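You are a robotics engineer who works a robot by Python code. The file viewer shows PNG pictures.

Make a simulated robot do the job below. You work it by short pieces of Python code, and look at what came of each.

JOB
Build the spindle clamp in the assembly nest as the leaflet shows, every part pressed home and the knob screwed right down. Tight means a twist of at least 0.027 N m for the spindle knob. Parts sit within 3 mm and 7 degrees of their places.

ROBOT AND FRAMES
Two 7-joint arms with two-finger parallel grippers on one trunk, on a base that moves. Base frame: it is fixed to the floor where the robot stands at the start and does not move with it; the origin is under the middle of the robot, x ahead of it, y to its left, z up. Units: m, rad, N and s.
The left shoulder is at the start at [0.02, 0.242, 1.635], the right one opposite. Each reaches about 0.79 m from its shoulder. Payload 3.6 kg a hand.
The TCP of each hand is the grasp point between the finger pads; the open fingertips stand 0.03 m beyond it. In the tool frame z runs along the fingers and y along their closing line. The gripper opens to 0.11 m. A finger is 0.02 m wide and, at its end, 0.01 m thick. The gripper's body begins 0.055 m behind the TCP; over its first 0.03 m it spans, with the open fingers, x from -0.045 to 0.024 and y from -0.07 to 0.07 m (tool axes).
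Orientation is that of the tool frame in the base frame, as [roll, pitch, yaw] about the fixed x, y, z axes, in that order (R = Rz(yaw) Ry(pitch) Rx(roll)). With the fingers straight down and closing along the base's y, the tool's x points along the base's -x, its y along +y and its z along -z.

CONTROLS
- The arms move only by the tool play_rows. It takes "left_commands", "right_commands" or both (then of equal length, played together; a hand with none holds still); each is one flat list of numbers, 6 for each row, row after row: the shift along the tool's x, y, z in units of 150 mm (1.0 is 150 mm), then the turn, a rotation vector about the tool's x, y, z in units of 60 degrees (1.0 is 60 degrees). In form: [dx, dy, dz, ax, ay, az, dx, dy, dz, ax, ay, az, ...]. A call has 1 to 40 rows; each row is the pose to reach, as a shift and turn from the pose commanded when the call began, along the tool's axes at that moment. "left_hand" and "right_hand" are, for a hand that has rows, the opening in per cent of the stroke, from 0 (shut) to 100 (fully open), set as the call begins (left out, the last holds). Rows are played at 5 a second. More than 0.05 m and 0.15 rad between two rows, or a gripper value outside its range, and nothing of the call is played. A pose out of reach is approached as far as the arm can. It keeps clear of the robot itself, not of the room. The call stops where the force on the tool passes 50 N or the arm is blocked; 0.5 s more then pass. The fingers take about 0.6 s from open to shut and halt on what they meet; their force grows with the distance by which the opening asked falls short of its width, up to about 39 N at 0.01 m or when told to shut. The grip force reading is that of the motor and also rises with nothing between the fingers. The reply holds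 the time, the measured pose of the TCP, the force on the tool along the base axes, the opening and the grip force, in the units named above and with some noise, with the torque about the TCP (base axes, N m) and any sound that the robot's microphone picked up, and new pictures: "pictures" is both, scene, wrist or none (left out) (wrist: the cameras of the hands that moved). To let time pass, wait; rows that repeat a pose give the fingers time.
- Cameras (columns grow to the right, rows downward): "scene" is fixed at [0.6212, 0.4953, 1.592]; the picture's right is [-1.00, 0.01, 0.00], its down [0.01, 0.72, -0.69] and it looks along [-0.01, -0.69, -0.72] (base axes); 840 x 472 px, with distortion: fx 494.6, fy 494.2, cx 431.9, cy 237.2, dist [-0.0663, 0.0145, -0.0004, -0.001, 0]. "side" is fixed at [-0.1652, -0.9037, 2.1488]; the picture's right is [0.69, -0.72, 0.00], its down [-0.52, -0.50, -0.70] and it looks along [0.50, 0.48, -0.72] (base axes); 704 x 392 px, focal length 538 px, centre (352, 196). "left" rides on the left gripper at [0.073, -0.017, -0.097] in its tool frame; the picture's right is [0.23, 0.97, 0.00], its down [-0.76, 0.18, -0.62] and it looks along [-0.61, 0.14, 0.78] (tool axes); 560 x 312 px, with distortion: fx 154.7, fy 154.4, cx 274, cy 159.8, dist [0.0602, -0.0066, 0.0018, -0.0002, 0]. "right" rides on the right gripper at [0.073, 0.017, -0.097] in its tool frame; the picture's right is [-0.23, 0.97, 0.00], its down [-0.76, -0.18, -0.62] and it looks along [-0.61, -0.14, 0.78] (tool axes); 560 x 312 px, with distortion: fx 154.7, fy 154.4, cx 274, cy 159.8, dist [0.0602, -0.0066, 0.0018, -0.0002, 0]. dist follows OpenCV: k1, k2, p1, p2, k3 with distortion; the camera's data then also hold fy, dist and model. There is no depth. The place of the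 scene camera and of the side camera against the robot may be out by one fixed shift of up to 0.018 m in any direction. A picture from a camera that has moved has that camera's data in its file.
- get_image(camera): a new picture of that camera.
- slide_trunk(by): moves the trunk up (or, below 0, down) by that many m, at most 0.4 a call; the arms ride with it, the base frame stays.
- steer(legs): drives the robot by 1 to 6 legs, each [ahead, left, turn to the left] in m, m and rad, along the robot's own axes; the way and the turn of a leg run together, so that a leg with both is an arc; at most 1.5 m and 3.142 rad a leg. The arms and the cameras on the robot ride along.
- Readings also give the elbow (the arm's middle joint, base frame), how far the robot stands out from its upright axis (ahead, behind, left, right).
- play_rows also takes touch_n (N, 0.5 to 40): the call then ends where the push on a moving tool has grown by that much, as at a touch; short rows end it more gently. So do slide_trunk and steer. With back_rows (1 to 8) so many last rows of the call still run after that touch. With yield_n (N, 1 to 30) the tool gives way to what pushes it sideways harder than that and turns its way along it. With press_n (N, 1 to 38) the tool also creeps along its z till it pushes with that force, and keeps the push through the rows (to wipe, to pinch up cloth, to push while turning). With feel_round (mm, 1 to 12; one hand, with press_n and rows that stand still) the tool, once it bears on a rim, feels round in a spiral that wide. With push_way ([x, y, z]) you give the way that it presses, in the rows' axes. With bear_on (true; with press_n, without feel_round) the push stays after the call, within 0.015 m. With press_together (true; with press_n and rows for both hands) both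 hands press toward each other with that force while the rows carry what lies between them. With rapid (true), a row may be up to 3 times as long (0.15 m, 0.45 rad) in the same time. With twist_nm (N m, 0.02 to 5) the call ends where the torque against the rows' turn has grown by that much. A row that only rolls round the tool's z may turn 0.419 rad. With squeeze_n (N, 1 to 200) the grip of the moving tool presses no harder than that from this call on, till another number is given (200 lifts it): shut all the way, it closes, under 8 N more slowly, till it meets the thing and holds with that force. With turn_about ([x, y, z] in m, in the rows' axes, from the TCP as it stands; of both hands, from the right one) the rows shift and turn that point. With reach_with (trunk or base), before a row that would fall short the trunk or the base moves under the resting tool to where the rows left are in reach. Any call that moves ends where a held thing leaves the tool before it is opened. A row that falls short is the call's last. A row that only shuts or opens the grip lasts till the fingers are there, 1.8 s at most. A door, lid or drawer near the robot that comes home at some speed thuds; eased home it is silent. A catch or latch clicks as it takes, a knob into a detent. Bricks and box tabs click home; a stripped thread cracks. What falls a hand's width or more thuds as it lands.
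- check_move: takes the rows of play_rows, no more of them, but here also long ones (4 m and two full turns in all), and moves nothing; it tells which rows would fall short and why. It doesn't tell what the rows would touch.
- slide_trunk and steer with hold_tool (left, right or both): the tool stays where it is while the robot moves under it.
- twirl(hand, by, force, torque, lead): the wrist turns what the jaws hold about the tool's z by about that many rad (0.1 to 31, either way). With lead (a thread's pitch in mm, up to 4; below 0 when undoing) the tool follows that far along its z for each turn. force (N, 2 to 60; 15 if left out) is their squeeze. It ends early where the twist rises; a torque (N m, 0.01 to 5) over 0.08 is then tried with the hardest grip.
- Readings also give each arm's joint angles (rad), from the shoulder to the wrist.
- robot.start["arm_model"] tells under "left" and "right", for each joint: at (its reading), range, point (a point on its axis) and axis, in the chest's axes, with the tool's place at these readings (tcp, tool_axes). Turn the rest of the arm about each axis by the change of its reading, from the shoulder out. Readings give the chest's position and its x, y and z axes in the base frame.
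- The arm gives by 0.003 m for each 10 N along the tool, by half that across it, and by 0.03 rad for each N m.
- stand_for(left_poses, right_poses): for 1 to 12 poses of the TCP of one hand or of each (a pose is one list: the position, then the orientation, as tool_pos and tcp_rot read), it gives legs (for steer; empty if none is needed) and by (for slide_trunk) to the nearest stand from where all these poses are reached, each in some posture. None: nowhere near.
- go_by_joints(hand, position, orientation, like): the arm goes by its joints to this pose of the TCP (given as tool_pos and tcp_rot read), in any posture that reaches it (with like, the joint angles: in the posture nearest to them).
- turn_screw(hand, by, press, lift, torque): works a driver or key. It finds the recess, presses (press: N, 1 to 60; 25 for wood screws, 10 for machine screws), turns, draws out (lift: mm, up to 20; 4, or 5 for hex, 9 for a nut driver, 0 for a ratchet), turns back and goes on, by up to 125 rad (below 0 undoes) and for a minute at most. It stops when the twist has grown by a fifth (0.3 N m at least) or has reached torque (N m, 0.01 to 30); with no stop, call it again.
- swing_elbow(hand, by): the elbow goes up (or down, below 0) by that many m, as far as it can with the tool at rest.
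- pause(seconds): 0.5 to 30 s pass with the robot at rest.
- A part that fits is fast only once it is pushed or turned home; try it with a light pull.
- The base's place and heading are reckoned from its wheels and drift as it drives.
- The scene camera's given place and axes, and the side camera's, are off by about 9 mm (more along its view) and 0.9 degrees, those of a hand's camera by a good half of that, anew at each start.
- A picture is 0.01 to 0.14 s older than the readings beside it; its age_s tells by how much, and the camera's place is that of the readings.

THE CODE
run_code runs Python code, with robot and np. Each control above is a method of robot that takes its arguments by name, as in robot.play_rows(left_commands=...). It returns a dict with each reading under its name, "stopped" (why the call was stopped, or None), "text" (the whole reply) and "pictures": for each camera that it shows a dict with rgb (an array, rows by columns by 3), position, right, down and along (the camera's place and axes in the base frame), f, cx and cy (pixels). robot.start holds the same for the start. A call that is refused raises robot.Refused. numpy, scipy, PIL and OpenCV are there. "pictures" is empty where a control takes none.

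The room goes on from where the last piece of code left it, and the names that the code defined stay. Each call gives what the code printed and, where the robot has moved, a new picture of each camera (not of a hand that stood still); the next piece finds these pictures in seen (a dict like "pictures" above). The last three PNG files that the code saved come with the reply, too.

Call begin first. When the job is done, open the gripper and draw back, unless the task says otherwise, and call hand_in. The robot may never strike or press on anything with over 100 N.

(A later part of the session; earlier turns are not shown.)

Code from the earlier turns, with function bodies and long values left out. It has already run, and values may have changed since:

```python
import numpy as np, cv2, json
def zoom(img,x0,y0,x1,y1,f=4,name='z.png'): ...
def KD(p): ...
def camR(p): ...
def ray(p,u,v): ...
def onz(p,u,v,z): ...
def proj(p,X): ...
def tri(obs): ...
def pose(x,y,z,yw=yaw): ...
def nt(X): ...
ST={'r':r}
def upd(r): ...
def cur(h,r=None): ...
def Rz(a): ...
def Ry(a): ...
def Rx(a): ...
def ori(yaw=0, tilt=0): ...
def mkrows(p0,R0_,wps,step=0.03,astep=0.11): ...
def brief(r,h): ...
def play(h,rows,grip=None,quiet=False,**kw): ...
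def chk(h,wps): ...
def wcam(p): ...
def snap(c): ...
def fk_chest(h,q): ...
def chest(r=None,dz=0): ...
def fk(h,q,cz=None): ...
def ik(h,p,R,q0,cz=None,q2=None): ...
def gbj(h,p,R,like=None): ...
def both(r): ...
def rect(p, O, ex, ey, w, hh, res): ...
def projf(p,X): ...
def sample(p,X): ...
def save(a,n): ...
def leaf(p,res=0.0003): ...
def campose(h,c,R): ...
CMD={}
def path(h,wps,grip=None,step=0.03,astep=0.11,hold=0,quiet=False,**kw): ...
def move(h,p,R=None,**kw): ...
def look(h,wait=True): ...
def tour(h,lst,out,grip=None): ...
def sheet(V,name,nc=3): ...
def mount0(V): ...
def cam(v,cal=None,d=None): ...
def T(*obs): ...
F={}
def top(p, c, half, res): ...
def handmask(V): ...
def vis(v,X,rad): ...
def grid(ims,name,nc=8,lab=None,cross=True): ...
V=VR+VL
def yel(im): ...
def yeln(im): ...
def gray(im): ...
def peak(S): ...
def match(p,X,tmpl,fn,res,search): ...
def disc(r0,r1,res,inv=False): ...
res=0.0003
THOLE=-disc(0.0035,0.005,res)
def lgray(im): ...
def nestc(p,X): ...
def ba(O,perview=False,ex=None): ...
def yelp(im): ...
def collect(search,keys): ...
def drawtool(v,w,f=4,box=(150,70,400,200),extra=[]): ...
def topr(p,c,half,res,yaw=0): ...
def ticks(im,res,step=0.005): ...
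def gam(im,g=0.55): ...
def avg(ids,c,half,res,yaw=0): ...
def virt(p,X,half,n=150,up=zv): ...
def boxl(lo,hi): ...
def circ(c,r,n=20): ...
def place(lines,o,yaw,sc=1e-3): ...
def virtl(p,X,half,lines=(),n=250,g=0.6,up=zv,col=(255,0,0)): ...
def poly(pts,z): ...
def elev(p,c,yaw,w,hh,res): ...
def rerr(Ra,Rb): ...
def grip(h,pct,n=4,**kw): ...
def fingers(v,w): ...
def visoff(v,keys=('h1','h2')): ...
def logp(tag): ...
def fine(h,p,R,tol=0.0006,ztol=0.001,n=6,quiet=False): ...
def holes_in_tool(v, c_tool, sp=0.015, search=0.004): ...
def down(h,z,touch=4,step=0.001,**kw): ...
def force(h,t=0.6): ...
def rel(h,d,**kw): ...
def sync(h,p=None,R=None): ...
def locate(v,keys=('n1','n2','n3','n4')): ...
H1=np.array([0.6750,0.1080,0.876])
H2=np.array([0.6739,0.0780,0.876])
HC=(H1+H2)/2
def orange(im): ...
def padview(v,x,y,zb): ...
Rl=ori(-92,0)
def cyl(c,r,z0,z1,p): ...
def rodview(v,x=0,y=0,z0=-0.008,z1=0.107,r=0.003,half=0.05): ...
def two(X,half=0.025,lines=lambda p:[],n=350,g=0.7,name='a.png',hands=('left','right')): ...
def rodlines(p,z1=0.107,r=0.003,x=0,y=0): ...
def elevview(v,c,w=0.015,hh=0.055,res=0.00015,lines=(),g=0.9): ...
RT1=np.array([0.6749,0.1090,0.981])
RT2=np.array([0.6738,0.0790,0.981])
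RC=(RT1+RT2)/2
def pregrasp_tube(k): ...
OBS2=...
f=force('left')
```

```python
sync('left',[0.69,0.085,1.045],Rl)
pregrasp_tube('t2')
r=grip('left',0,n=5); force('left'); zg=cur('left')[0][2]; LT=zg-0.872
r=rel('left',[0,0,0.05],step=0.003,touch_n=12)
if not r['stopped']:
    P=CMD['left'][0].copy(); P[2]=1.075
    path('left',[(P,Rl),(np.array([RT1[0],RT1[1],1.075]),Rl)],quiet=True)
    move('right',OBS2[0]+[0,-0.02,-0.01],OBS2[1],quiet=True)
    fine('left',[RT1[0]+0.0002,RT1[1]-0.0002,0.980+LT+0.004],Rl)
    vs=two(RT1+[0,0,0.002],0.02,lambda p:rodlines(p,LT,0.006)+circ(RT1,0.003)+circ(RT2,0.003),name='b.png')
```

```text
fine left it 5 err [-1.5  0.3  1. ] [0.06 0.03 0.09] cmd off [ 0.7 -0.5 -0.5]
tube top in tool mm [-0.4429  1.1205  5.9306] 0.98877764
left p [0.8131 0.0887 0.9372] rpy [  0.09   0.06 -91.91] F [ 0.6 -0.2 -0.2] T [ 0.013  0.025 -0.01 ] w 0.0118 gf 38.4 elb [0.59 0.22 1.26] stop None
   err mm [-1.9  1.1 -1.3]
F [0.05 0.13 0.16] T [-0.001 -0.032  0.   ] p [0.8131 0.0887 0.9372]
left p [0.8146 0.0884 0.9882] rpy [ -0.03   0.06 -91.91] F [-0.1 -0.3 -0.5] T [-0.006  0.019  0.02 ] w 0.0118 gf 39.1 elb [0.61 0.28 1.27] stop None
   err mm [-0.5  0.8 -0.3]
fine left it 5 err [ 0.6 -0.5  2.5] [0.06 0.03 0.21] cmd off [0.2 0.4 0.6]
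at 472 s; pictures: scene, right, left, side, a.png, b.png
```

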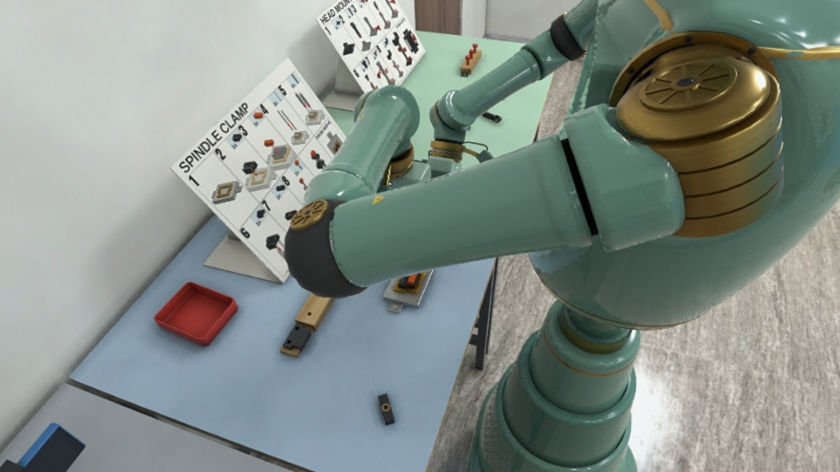

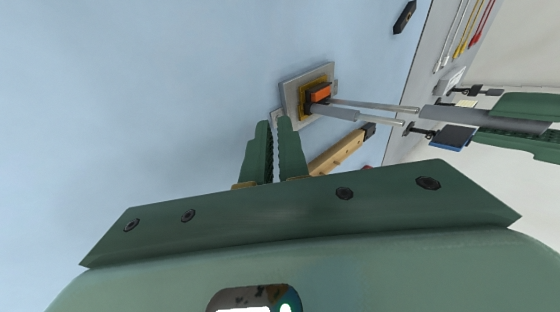

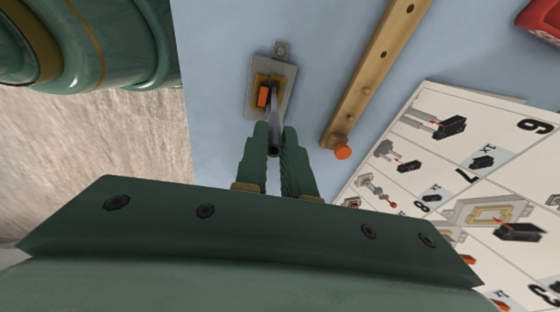

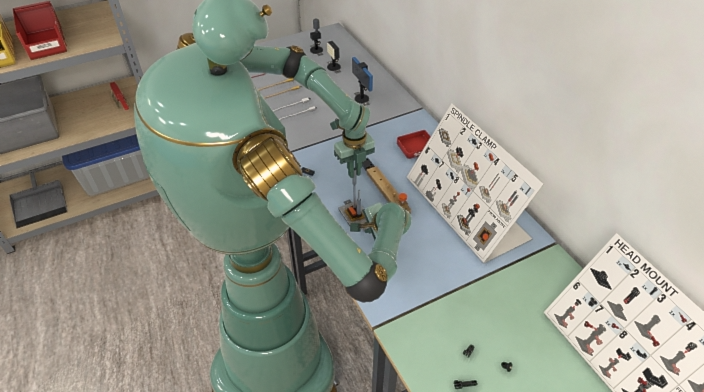

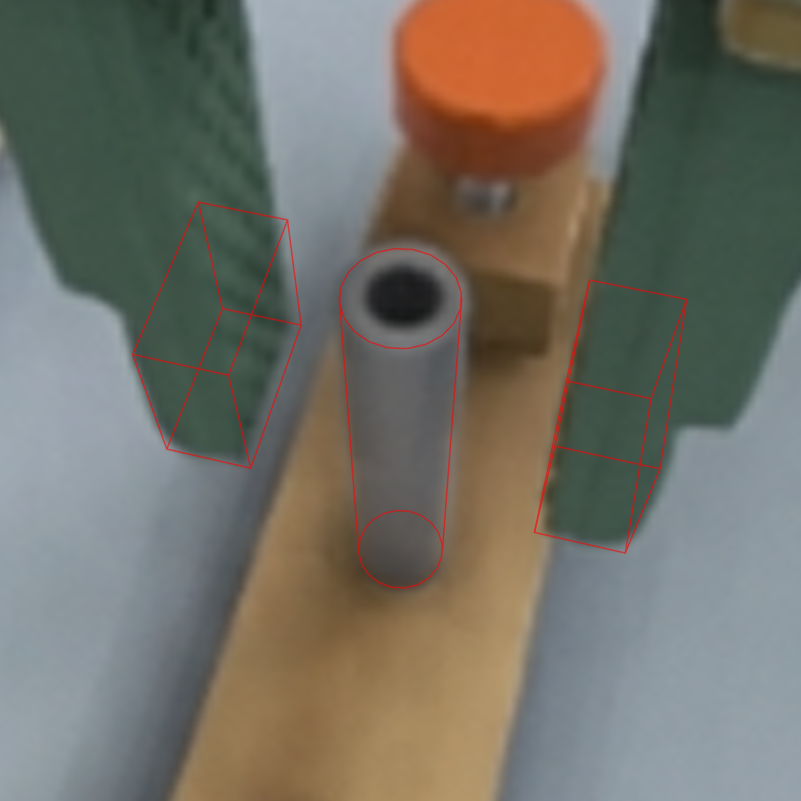

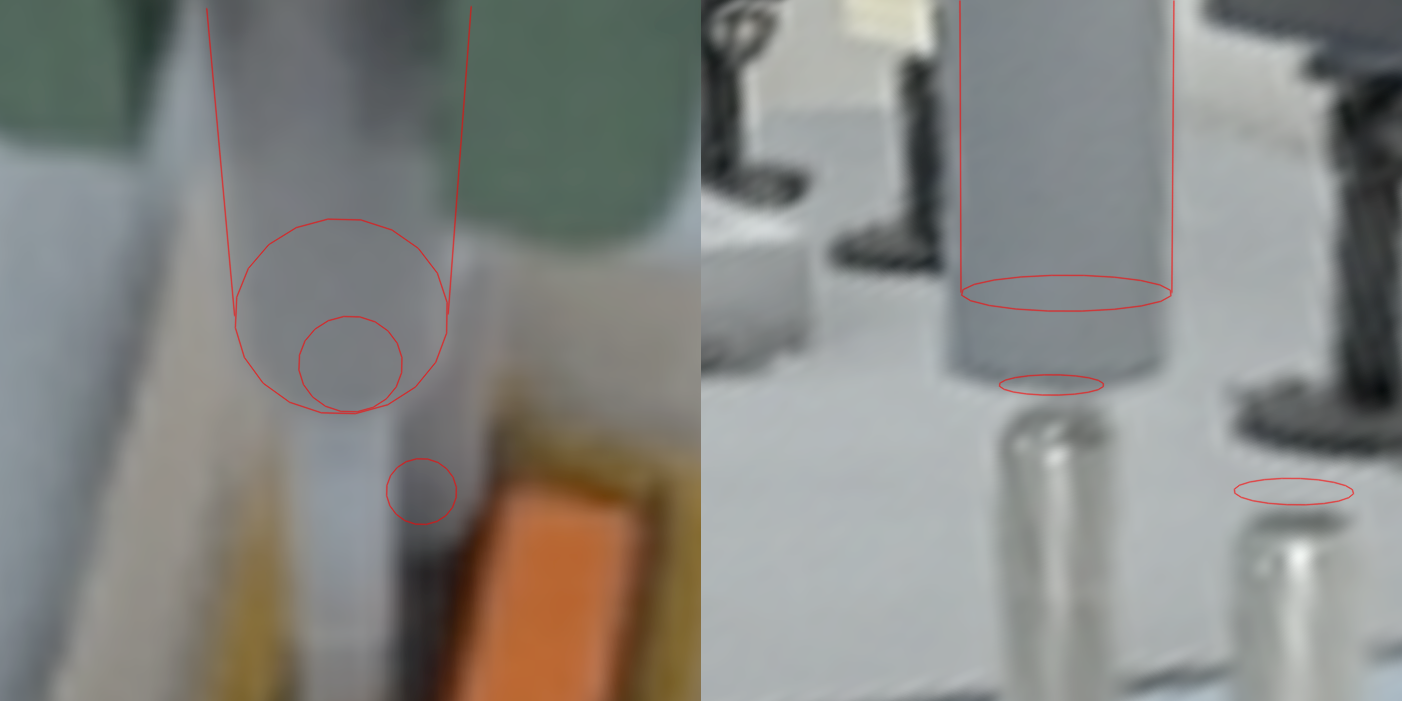

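```python
LT=0.0668
r=down('left',0.980+LT-0.015,3); force('left')
if not r['stopped']:
    move('right',OBS2[0]+[0,-0.06,-0.02],OBS2[1],quiet=True)
    r=move('left',[H1[0],H1[1]+0.0004,0.955],Rl,step=0.003,touch_n=6); force('left')
    if not r['stopped']:
        r=down('left',0.937,4); force('left')
print('bottom z',cur('left')[0][2]-LT)
vs=two(H1+[0,0,0.03],0.06)
```

```text
left p [0.6742 0.1083 1.0305] rpy [ -0.03   0.17 -91.91] F [-0.6  0.6  0.2] T [ 0.003 -0.01   0.01 ] w 0.0118 gf 38.5 elb [0.62 0.39 1.27] stop None
   err mm [-1.1 -0.9 -1.3]
F [ 0.34 -0.2  -0.12] T [ 0.003 -0.01  -0.01 ] p [0.6742 0.1083 1.0306]
left p [0.6756 0.1097 0.954 ] rpy [ -0.03   0.17 -91.91] F [-0.2  0.3  0.2] T [0.035 0.021 0.01 ] w 0.0115 gf 39.0 elb [0.59 0.38 1.23] stop None
   err mm [ 0.6  1.3 -1. ]
F [-0.52 -0.06 -0.13] T [-0.011  0.07   0.01 ] p [0.6756 0.1097 0.954 ]
left p [0.6751 0.1084 0.9437] rpy [ -0.03   0.06 -91.91] F [-0.8 -0.2  1.5] T [0.012 0.098 0.01 ] w 0.0115 gf 39.3 elb [0.59 0.37 1.22] stop stopped in row 16 (left hand): the force on the tool changed by as much as was asked; the commanded pose now lies on the row's line, as far along as the tool got
    ["stopped in row 16 (left hand): the force on the tool changed by as much as was asked; the commanded pose now lies on the row's line, as far along as the tool got"]
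F [-0.27 -0.61  1.18] T [-0.063  0.002 -0.01 ] p [0.6744 0.108  0.9438]
bottom z 0.877
at 489 s; pictures: scene, right, left, side, a.png
```

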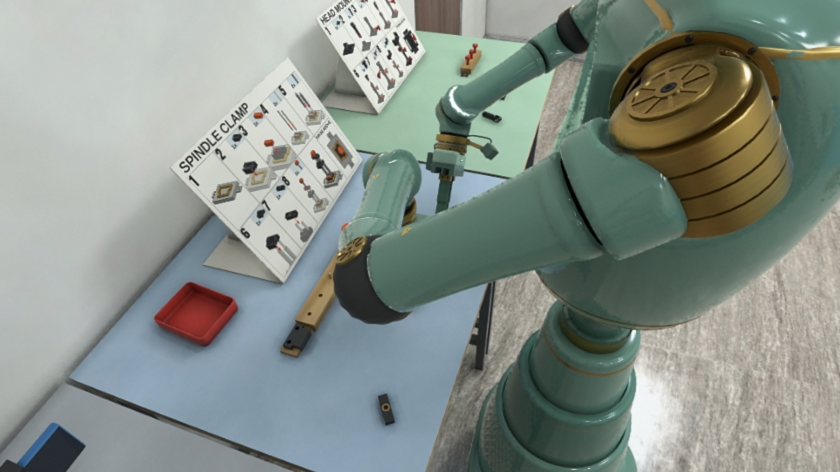

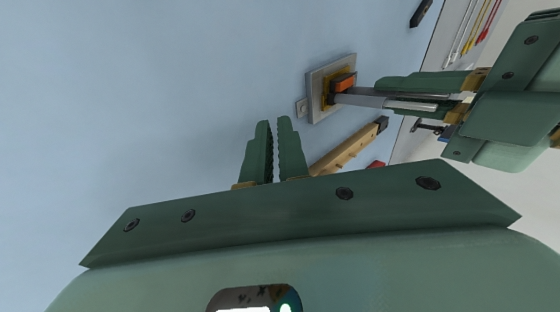

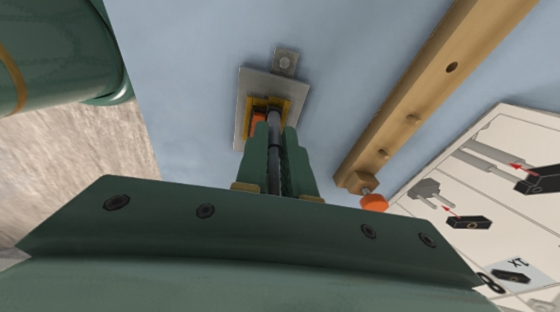

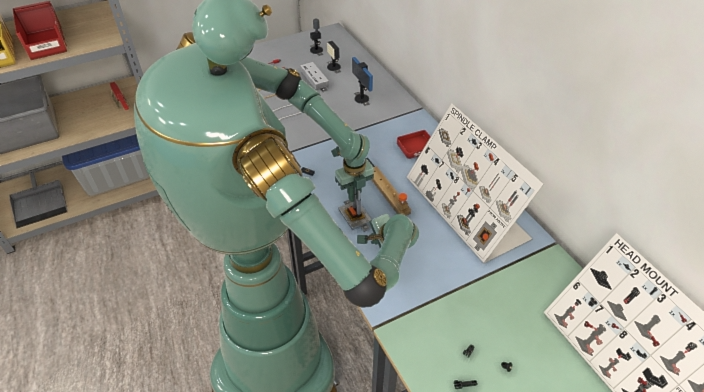

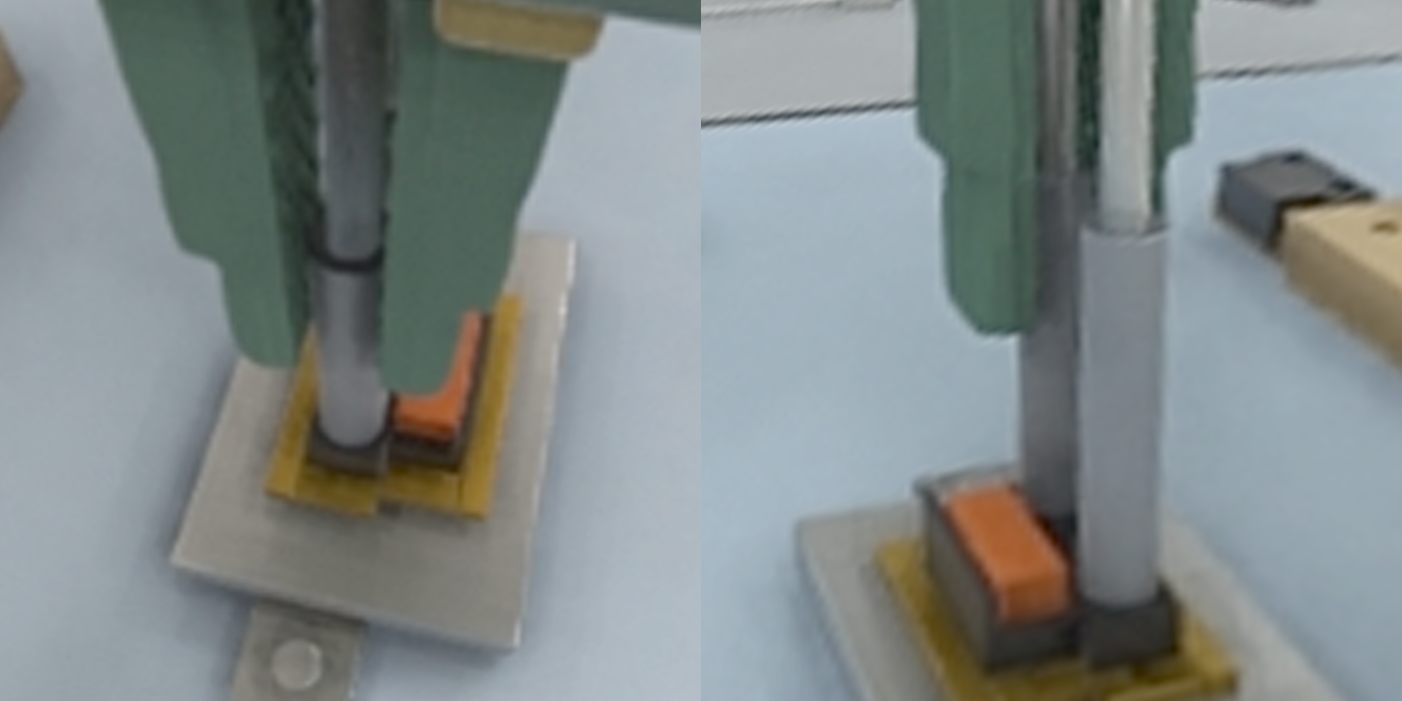

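```python
r=move('left',CMD['left'][0],hold=10,press_n=18); force('left')
rel('left',[0,0,0.006],hold=1,step=0.003,quiet=True)
grip('left',30,n=3,quiet=True)
r=rel('left',[0,0,0.095],step=0.01,touch_n=6)
v=look('right'); im,_=elevview(v,[HC[0],HC[1],0.925],w=0.035,hh=0.07); save(im,'b.png')
sync('left',[0.70,0.13,1.045],Rl)
move('left',[0.80,0.27,1.03],Rl,grip=80,quiet=True)
VJ=[]
tour('left',[([0.79,0.27,0.94],0,10),([0.82,0.31,0.93],-50,0),([0.819,0.272,0.93],-92,0),([0.819,0.235,0.94],-92,0)],VJ)
JC=(F['j1']+F['j2'])/2; d=F['j2']-F['j1']; JY=np.degrees(np.arctan2(-d[0],d[1])); print(JC,JY)
JAW=boxl((-8,-23,-12),(8,23,0))+boxl((-24,-19,-12),(-8,19,0))+circ((0,15,0),3.3)+circ((0,-15,0),3.3)
grid([virtl(cam(v),JC+[-0.008,0,-0.006],0.04,place(JAW,JC,JY),g=0.55) for v in VJ+[V[25],V[28]]],'a.png',3,None,False)
```

```text
left p [0.6755 0.1083 0.9429] rpy [ -0.09   0.17 -91.85] F [-2.6  3.5 19.2] T [ 0.201  0.165 -0.03 ] w 0.0115 gf 39.5 elb [0.59 0.37 1.22] stop None
F [-2.45  3.27 18.8 ] T [ 0.156  0.141 -0.03 ] p [0.6755 0.1083 0.9429]
left p [0.6758 0.1087 1.0369] rpy [ -0.09   0.06 -91.85] F [-0.2  0.2  0.2] T [ 0.011 -0.038 -0.05 ] w 0.0329 gf 0.0 elb [0.62 0.39 1.27] stop None
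   err mm [ 0.3  0.4 -7. ]
[0.8267 0.2724 0.8724] -1.6815216502693817
at 512 s; pictures: scene, left, side, b.png, a.png
```

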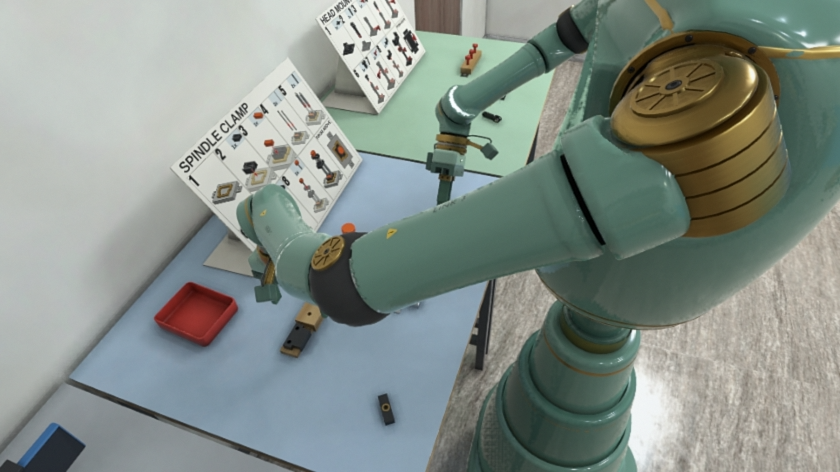

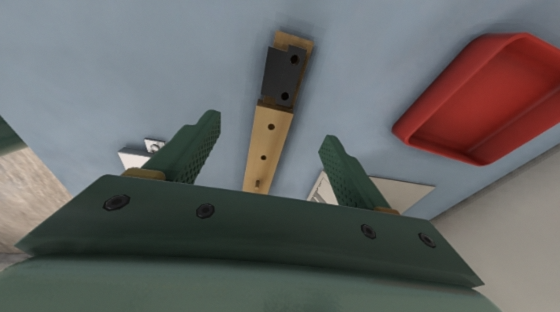

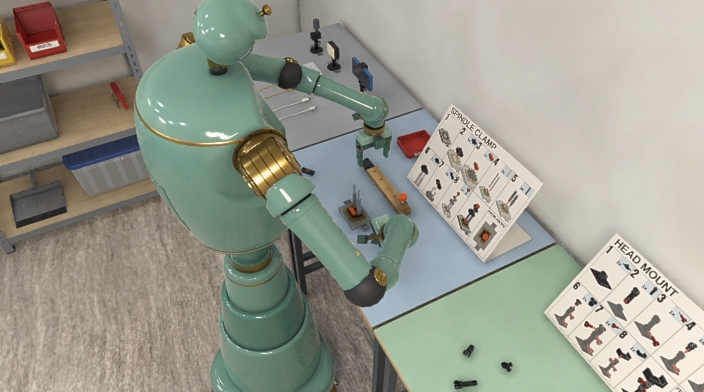

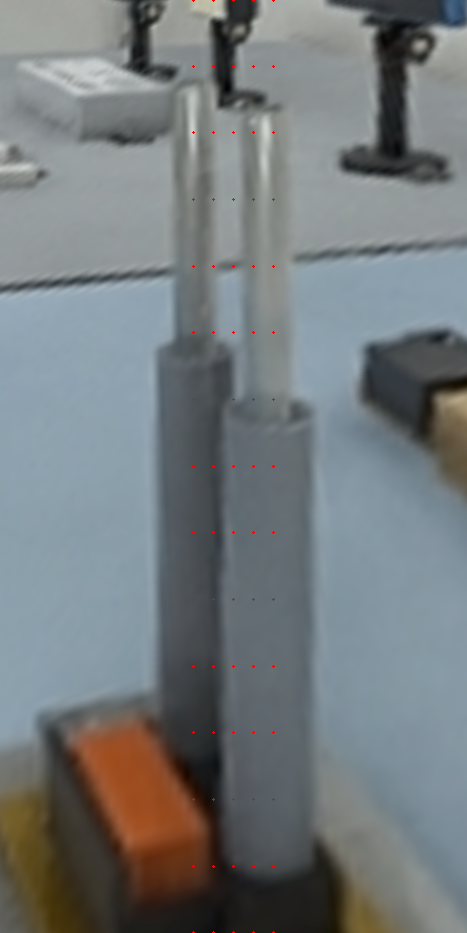

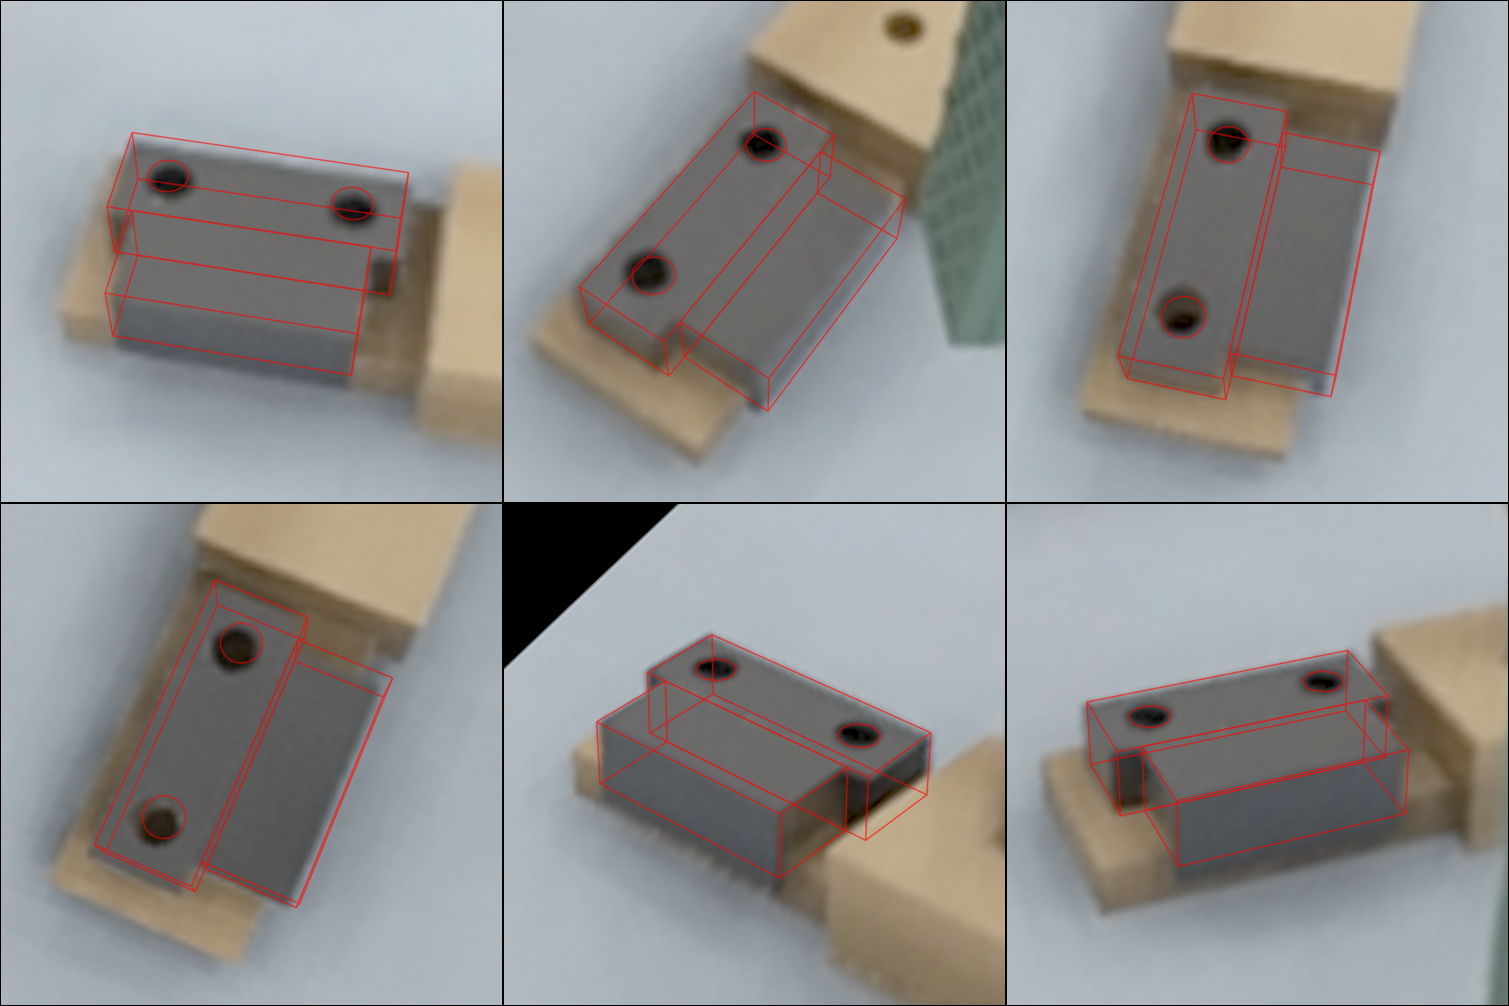

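```python
Rj=ori(-91.9)
Pj=JC+Rz(JY)@[-0.008,0,0]; Pj[2]=0.92
move('left',Pj,Rj,grip=46,hold=2,quiet=True)
Pj[2]=0.895
fine('left',Pj,Rj)
v=look('left'); save(virtl(cam(v),JC+[-0.008,0,-0.006],0.045,place(JAW,JC,JY)+fingers(v,ST['r']['left_grip_width']),n=350),'a.png')
force('left')
r=grip('left',0,n=7,squeeze_n=30); force('left'); zg=cur('left')[0][2]
r=rel('left',[0,0,0.035],step=0.003,touch_n=10)
v=look('left')
def jaw_in_tool(v,zt):
    p=cam(v); tp,tR=v['tool']; out=[]
    for sg in (1,-1):
        X=tp+tR@np.array([sg*0.015,0.008,zt]); Y,sc_=match(p,X,THOLE,lgray,res,0.003); out.append(tR.T@(Y-tp)); print(np.round(out[-1]*1e3,2),sc_)
    c=(out[0]+out[1])/2; d=out[0]-out[1]; print('c',c*1e3,'spacing',np.linalg.norm(d)*1e3,'skew',np.degrees(np.arctan2(d[1],d[0])))
    return c,d
cj,dj=jaw_in_tool(v,zg-0.8724); tp,tR=v['tool']; o=tp+tR@cj
save(virtl(cam(v),o,0.045,place(JAW,o,tR@ori(-90).T),n=350),'b.png')
```

```text
fine left it 0 err [-0.3  0.1 -0.8] [0.12 0.14 0.22] cmd off [0. 0. 0.]
F [-0.4  -0.18 -0.04] T [ 0.    0.   -0.02] p [0.8183 0.2731 0.8943]
left p [0.818  0.2742 0.8952] rpy [ -0.15   0.23 -91.68] F [ 0.  -0.7  1.3] T [0.038 0.011 0.01 ] w 0.0311 gf 27.2 elb [0.59 0.39 1.22] stop None
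   err mm [-0.7  1.6  0.2]
F [ 0.25 -0.27  1.28] T [0.052 0.036 0.   ] p [0.818  0.2742 0.8952]
left p [0.8204 0.2729 0.9297] rpy [ -0.15   0.11 -91.68] F [ 0.   0.  -0.3] T [-0.028  0.023  0.02 ] w 0.0311 gf 26.9 elb [0.6  0.42 1.24] stop None
   err mm [ 1.7  0.2 -0.3]
[12.57  8.32 22.79] 0.773663
[-15.78   7.95  22.8 ] 0.98062587
c [-1.6058  8.1323 22.7964] spacing 28.36022105101771 skew 0.7545663095483711
at 521 s; pictures: scene, left, side, a.png, b.png
```

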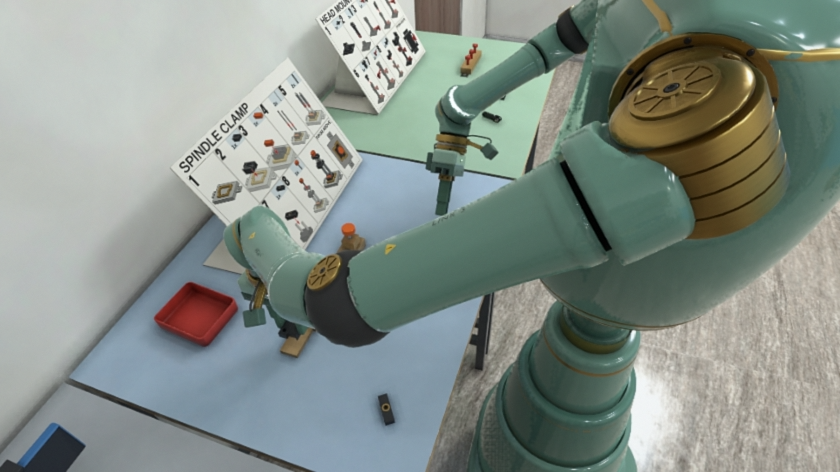

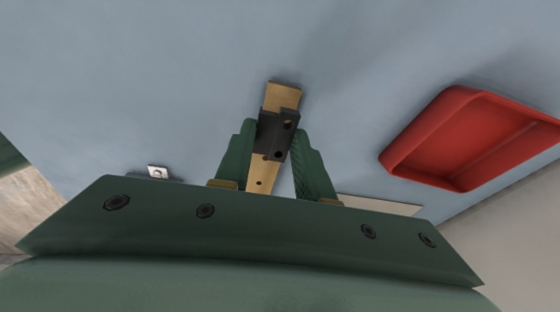

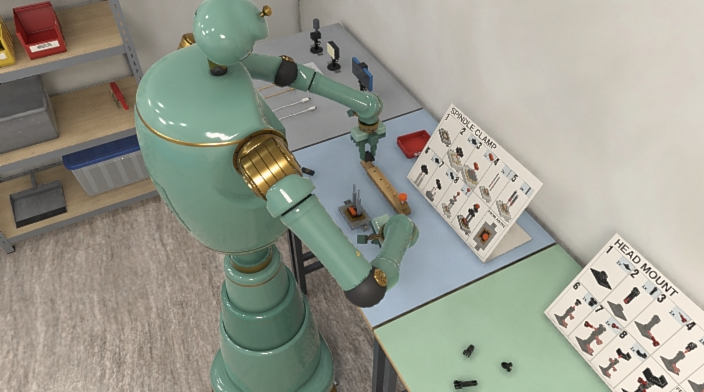

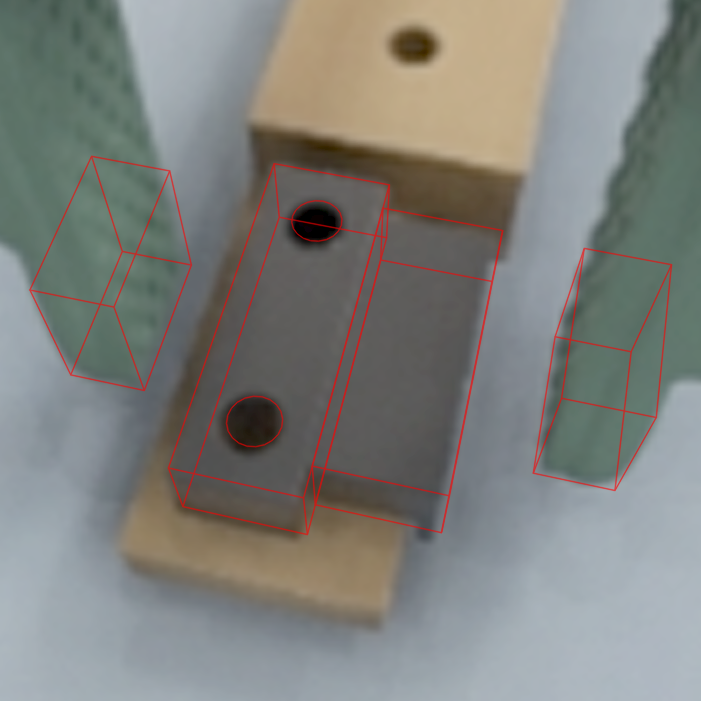

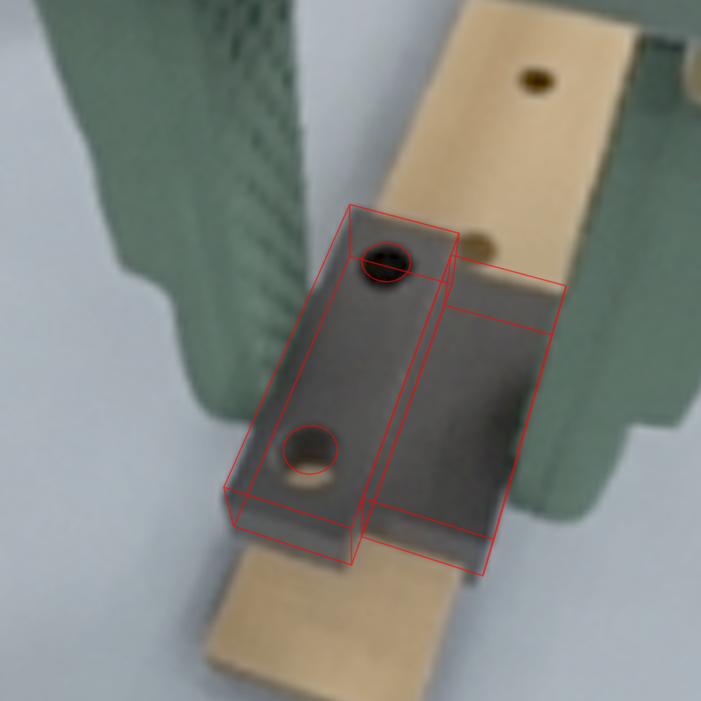

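```python
cj=np.array([-0.0008,0.0080,0.0228]); Rj=ori(-92.1)
Pj=RC-Rj@(cj*[1,1,0]); Pj[2]=1.04
P=CMD['left'][0].copy(); P[2]=1.04
path('left',[(P,Rj),(Pj,Rj)],quiet=True)
move('right',OBS2[0]+[0,-0.035,-0.03],OBS2[1],quiet=True)
Pj[2]=1.0175
fine('left',Pj,Rj)
JAW=boxl((-8,-23,-10),(8,23,0))+boxl((-24,-19,-10),(-8,19,0))+sum([circ((0,a,b),3.3) for a in (15,-15) for b in (0,-10)],[])
def jawlines(p):
    tp,tR=cur('left'); return place(JAW,tp+tR@cj,tR@ori(-90).T)+sum([cyl(x,0.003,0.94,0.980,p) for x in (RT1,RT2)],[])
vs=two(RC+[-0.004,0,0.0],0.04,jawlines,n=400)
```

```text
fine left it 5 err [-0.1 -0.   0.9] [ 0.17 -0.1  -0.1 ] cmd off [ 0.   0.3 -0.3]
at 529 s; pictures: scene, right, left, side, a.png
```

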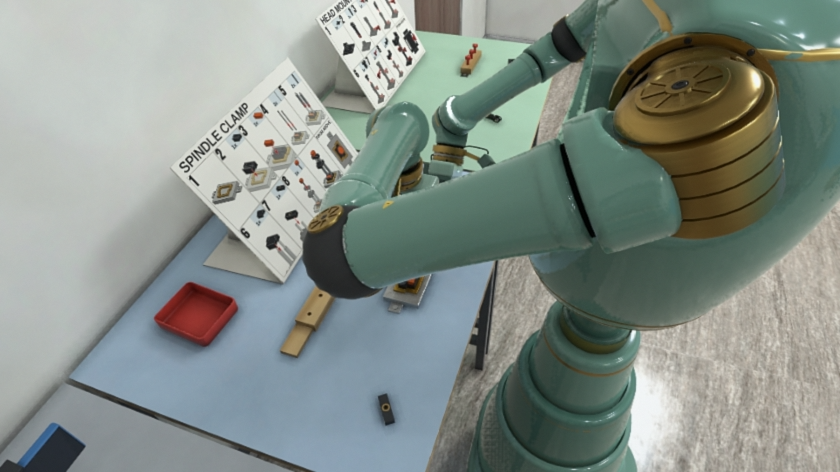

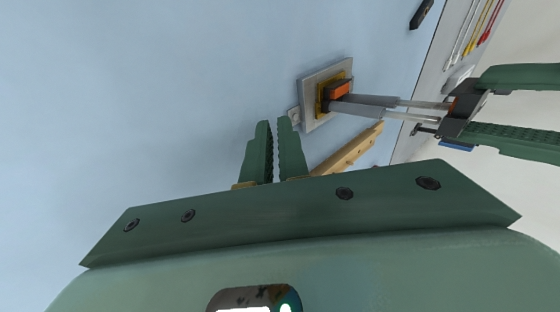

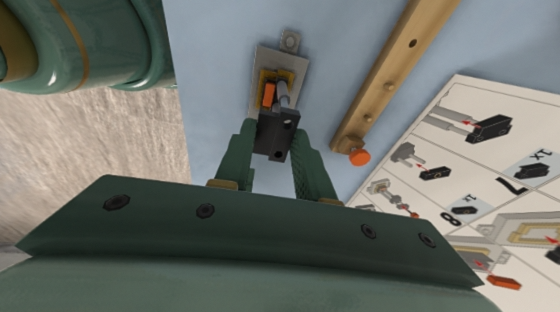

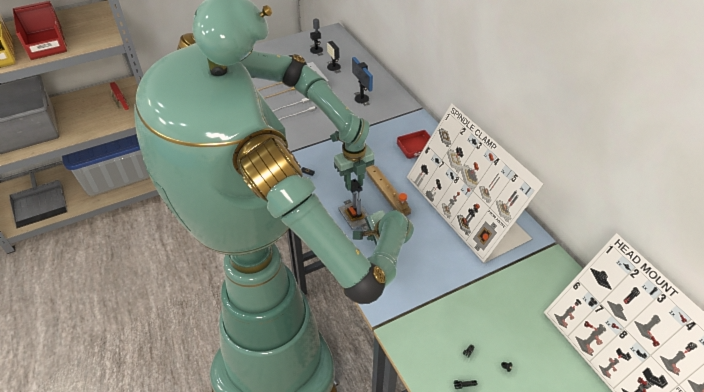

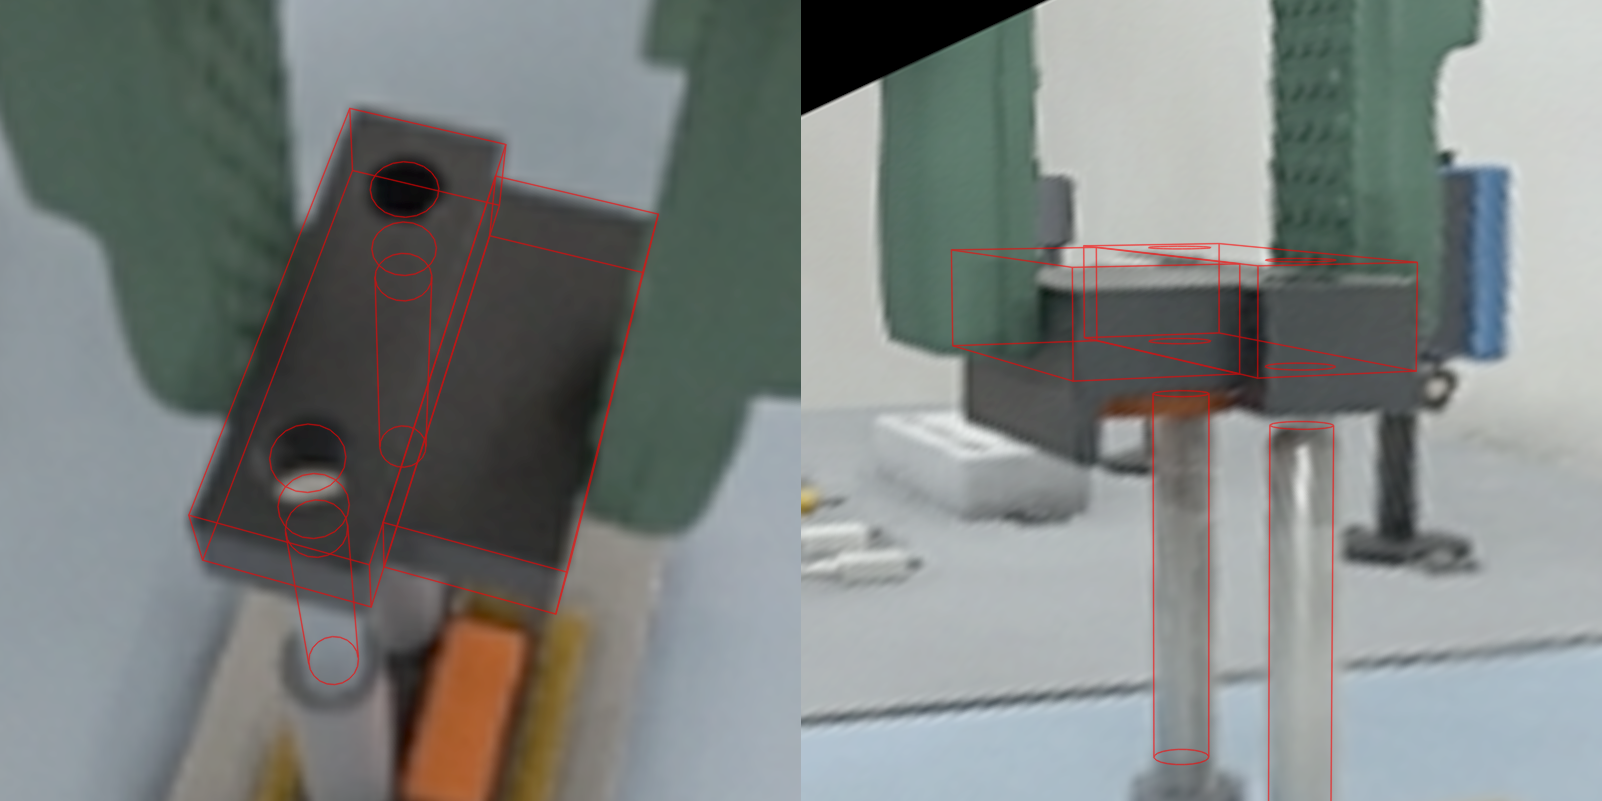

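```python
r=down('left',1.000,3); force('left')
vs=two(RC+[-0.004,0,-0.01],0.04,n=400)
```

```text
left p [0.6652 0.0944 0.9993] rpy [  0.09   0.17 -92.2 ] F [ 0.5 -0.8 -1. ] T [ 0.024 -0.045 -0.01 ] w 0.0311 gf 27.3 elb [0.61 0.38 1.25] stop None
   err mm [-1.2 -1.  -0.7]
F [ 0.44 -0.31  0.01] T [ 0.022 -0.004 -0.02 ] p [0.6653 0.0945 0.9993]
at 535 s; pictures: scene, left, side, a.png
```

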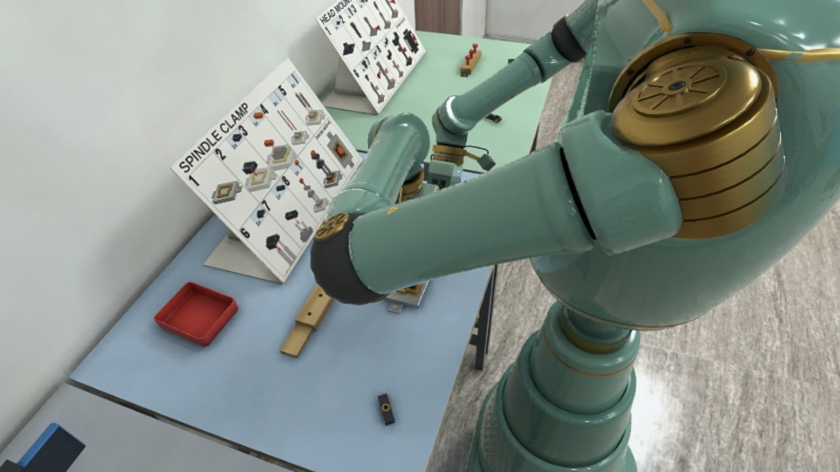

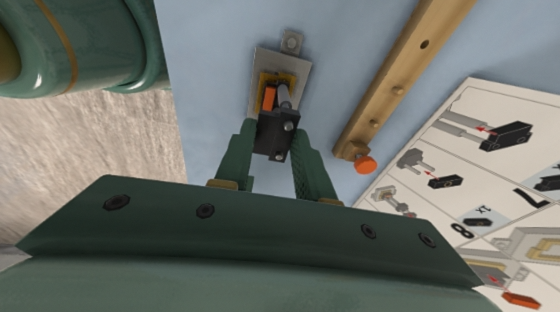

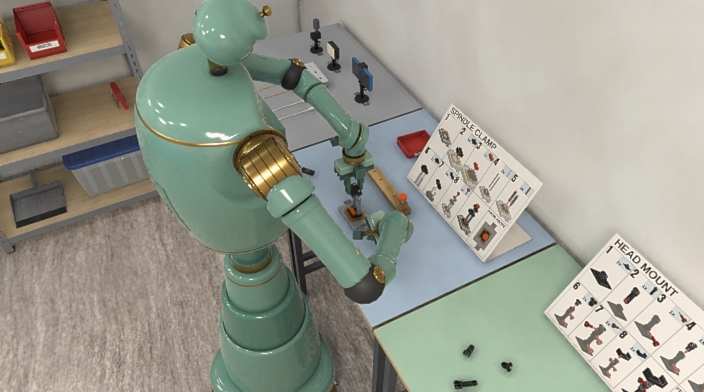

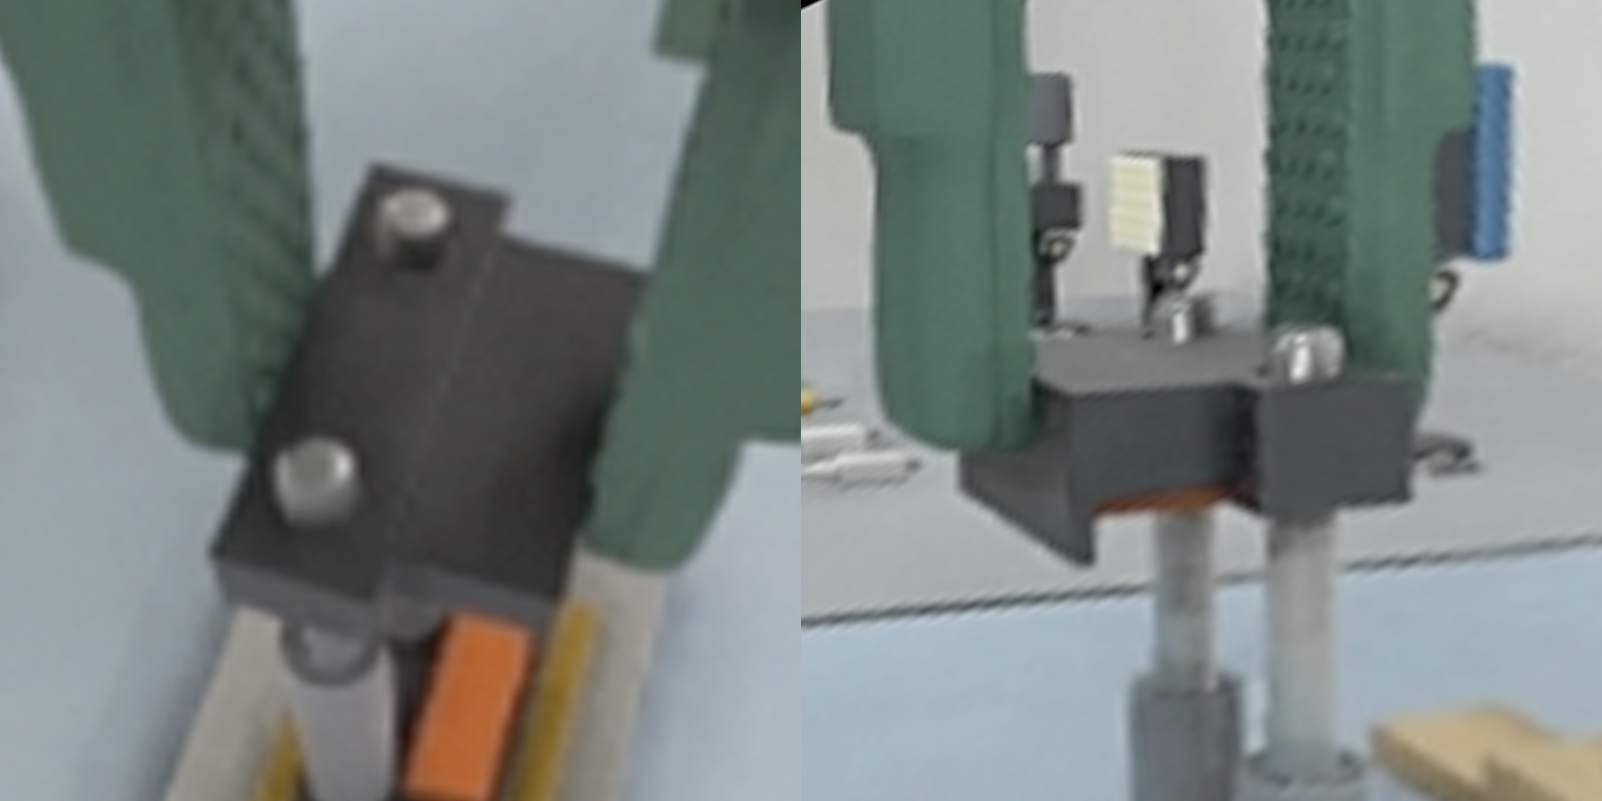

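```python
r=move('left',CMD['left'][0]*[1,1,0]+[0,-0.0003,0.967],step=0.001,touch_n=5); force('left')
r=move('left',CMD['left'][0],hold=10,press_n=18); force('left')
vs=two(RC+[-0.004,0,-0.035],0.04,n=400)
```

```text
left p [0.6671 0.0942 0.9729] rpy [  0.09   0.23 -92.2 ] F [-0.3 -0.2  0. ] T [-0.012  0.007  0.   ] w 0.0311 gf 26.8 elb [0.6  0.37 1.23] stop stopped in row 31 (left hand): the force on the tool changed by as much as was asked; the commanded pose now lies on the row's line, as far along as the tool got
    ["stopped in row 31 (left hand): the force on the tool changed by as much as was asked; the commanded pose now lies on the row's line, as far along as the tool got"]
F [-0.1   0.21  1.3 ] T [ 0.029  0.009 -0.01 ] p [0.6672 0.0942 0.9729]
left p [0.667  0.0939 0.9728] rpy [  0.21   0.23 -92.2 ] F [-1.3  1.  16.7] T [ 0.129 -0.013  0.01 ] w 0.0311 gf 27.0 elb [0.6  0.37 1.23] stop None
F [-1.64  0.88 15.84] T [ 0.101 -0.022  0.01 ] p [0.6672 0.0939 0.9728]
at 546 s; pictures: scene, left, side, a.png
```

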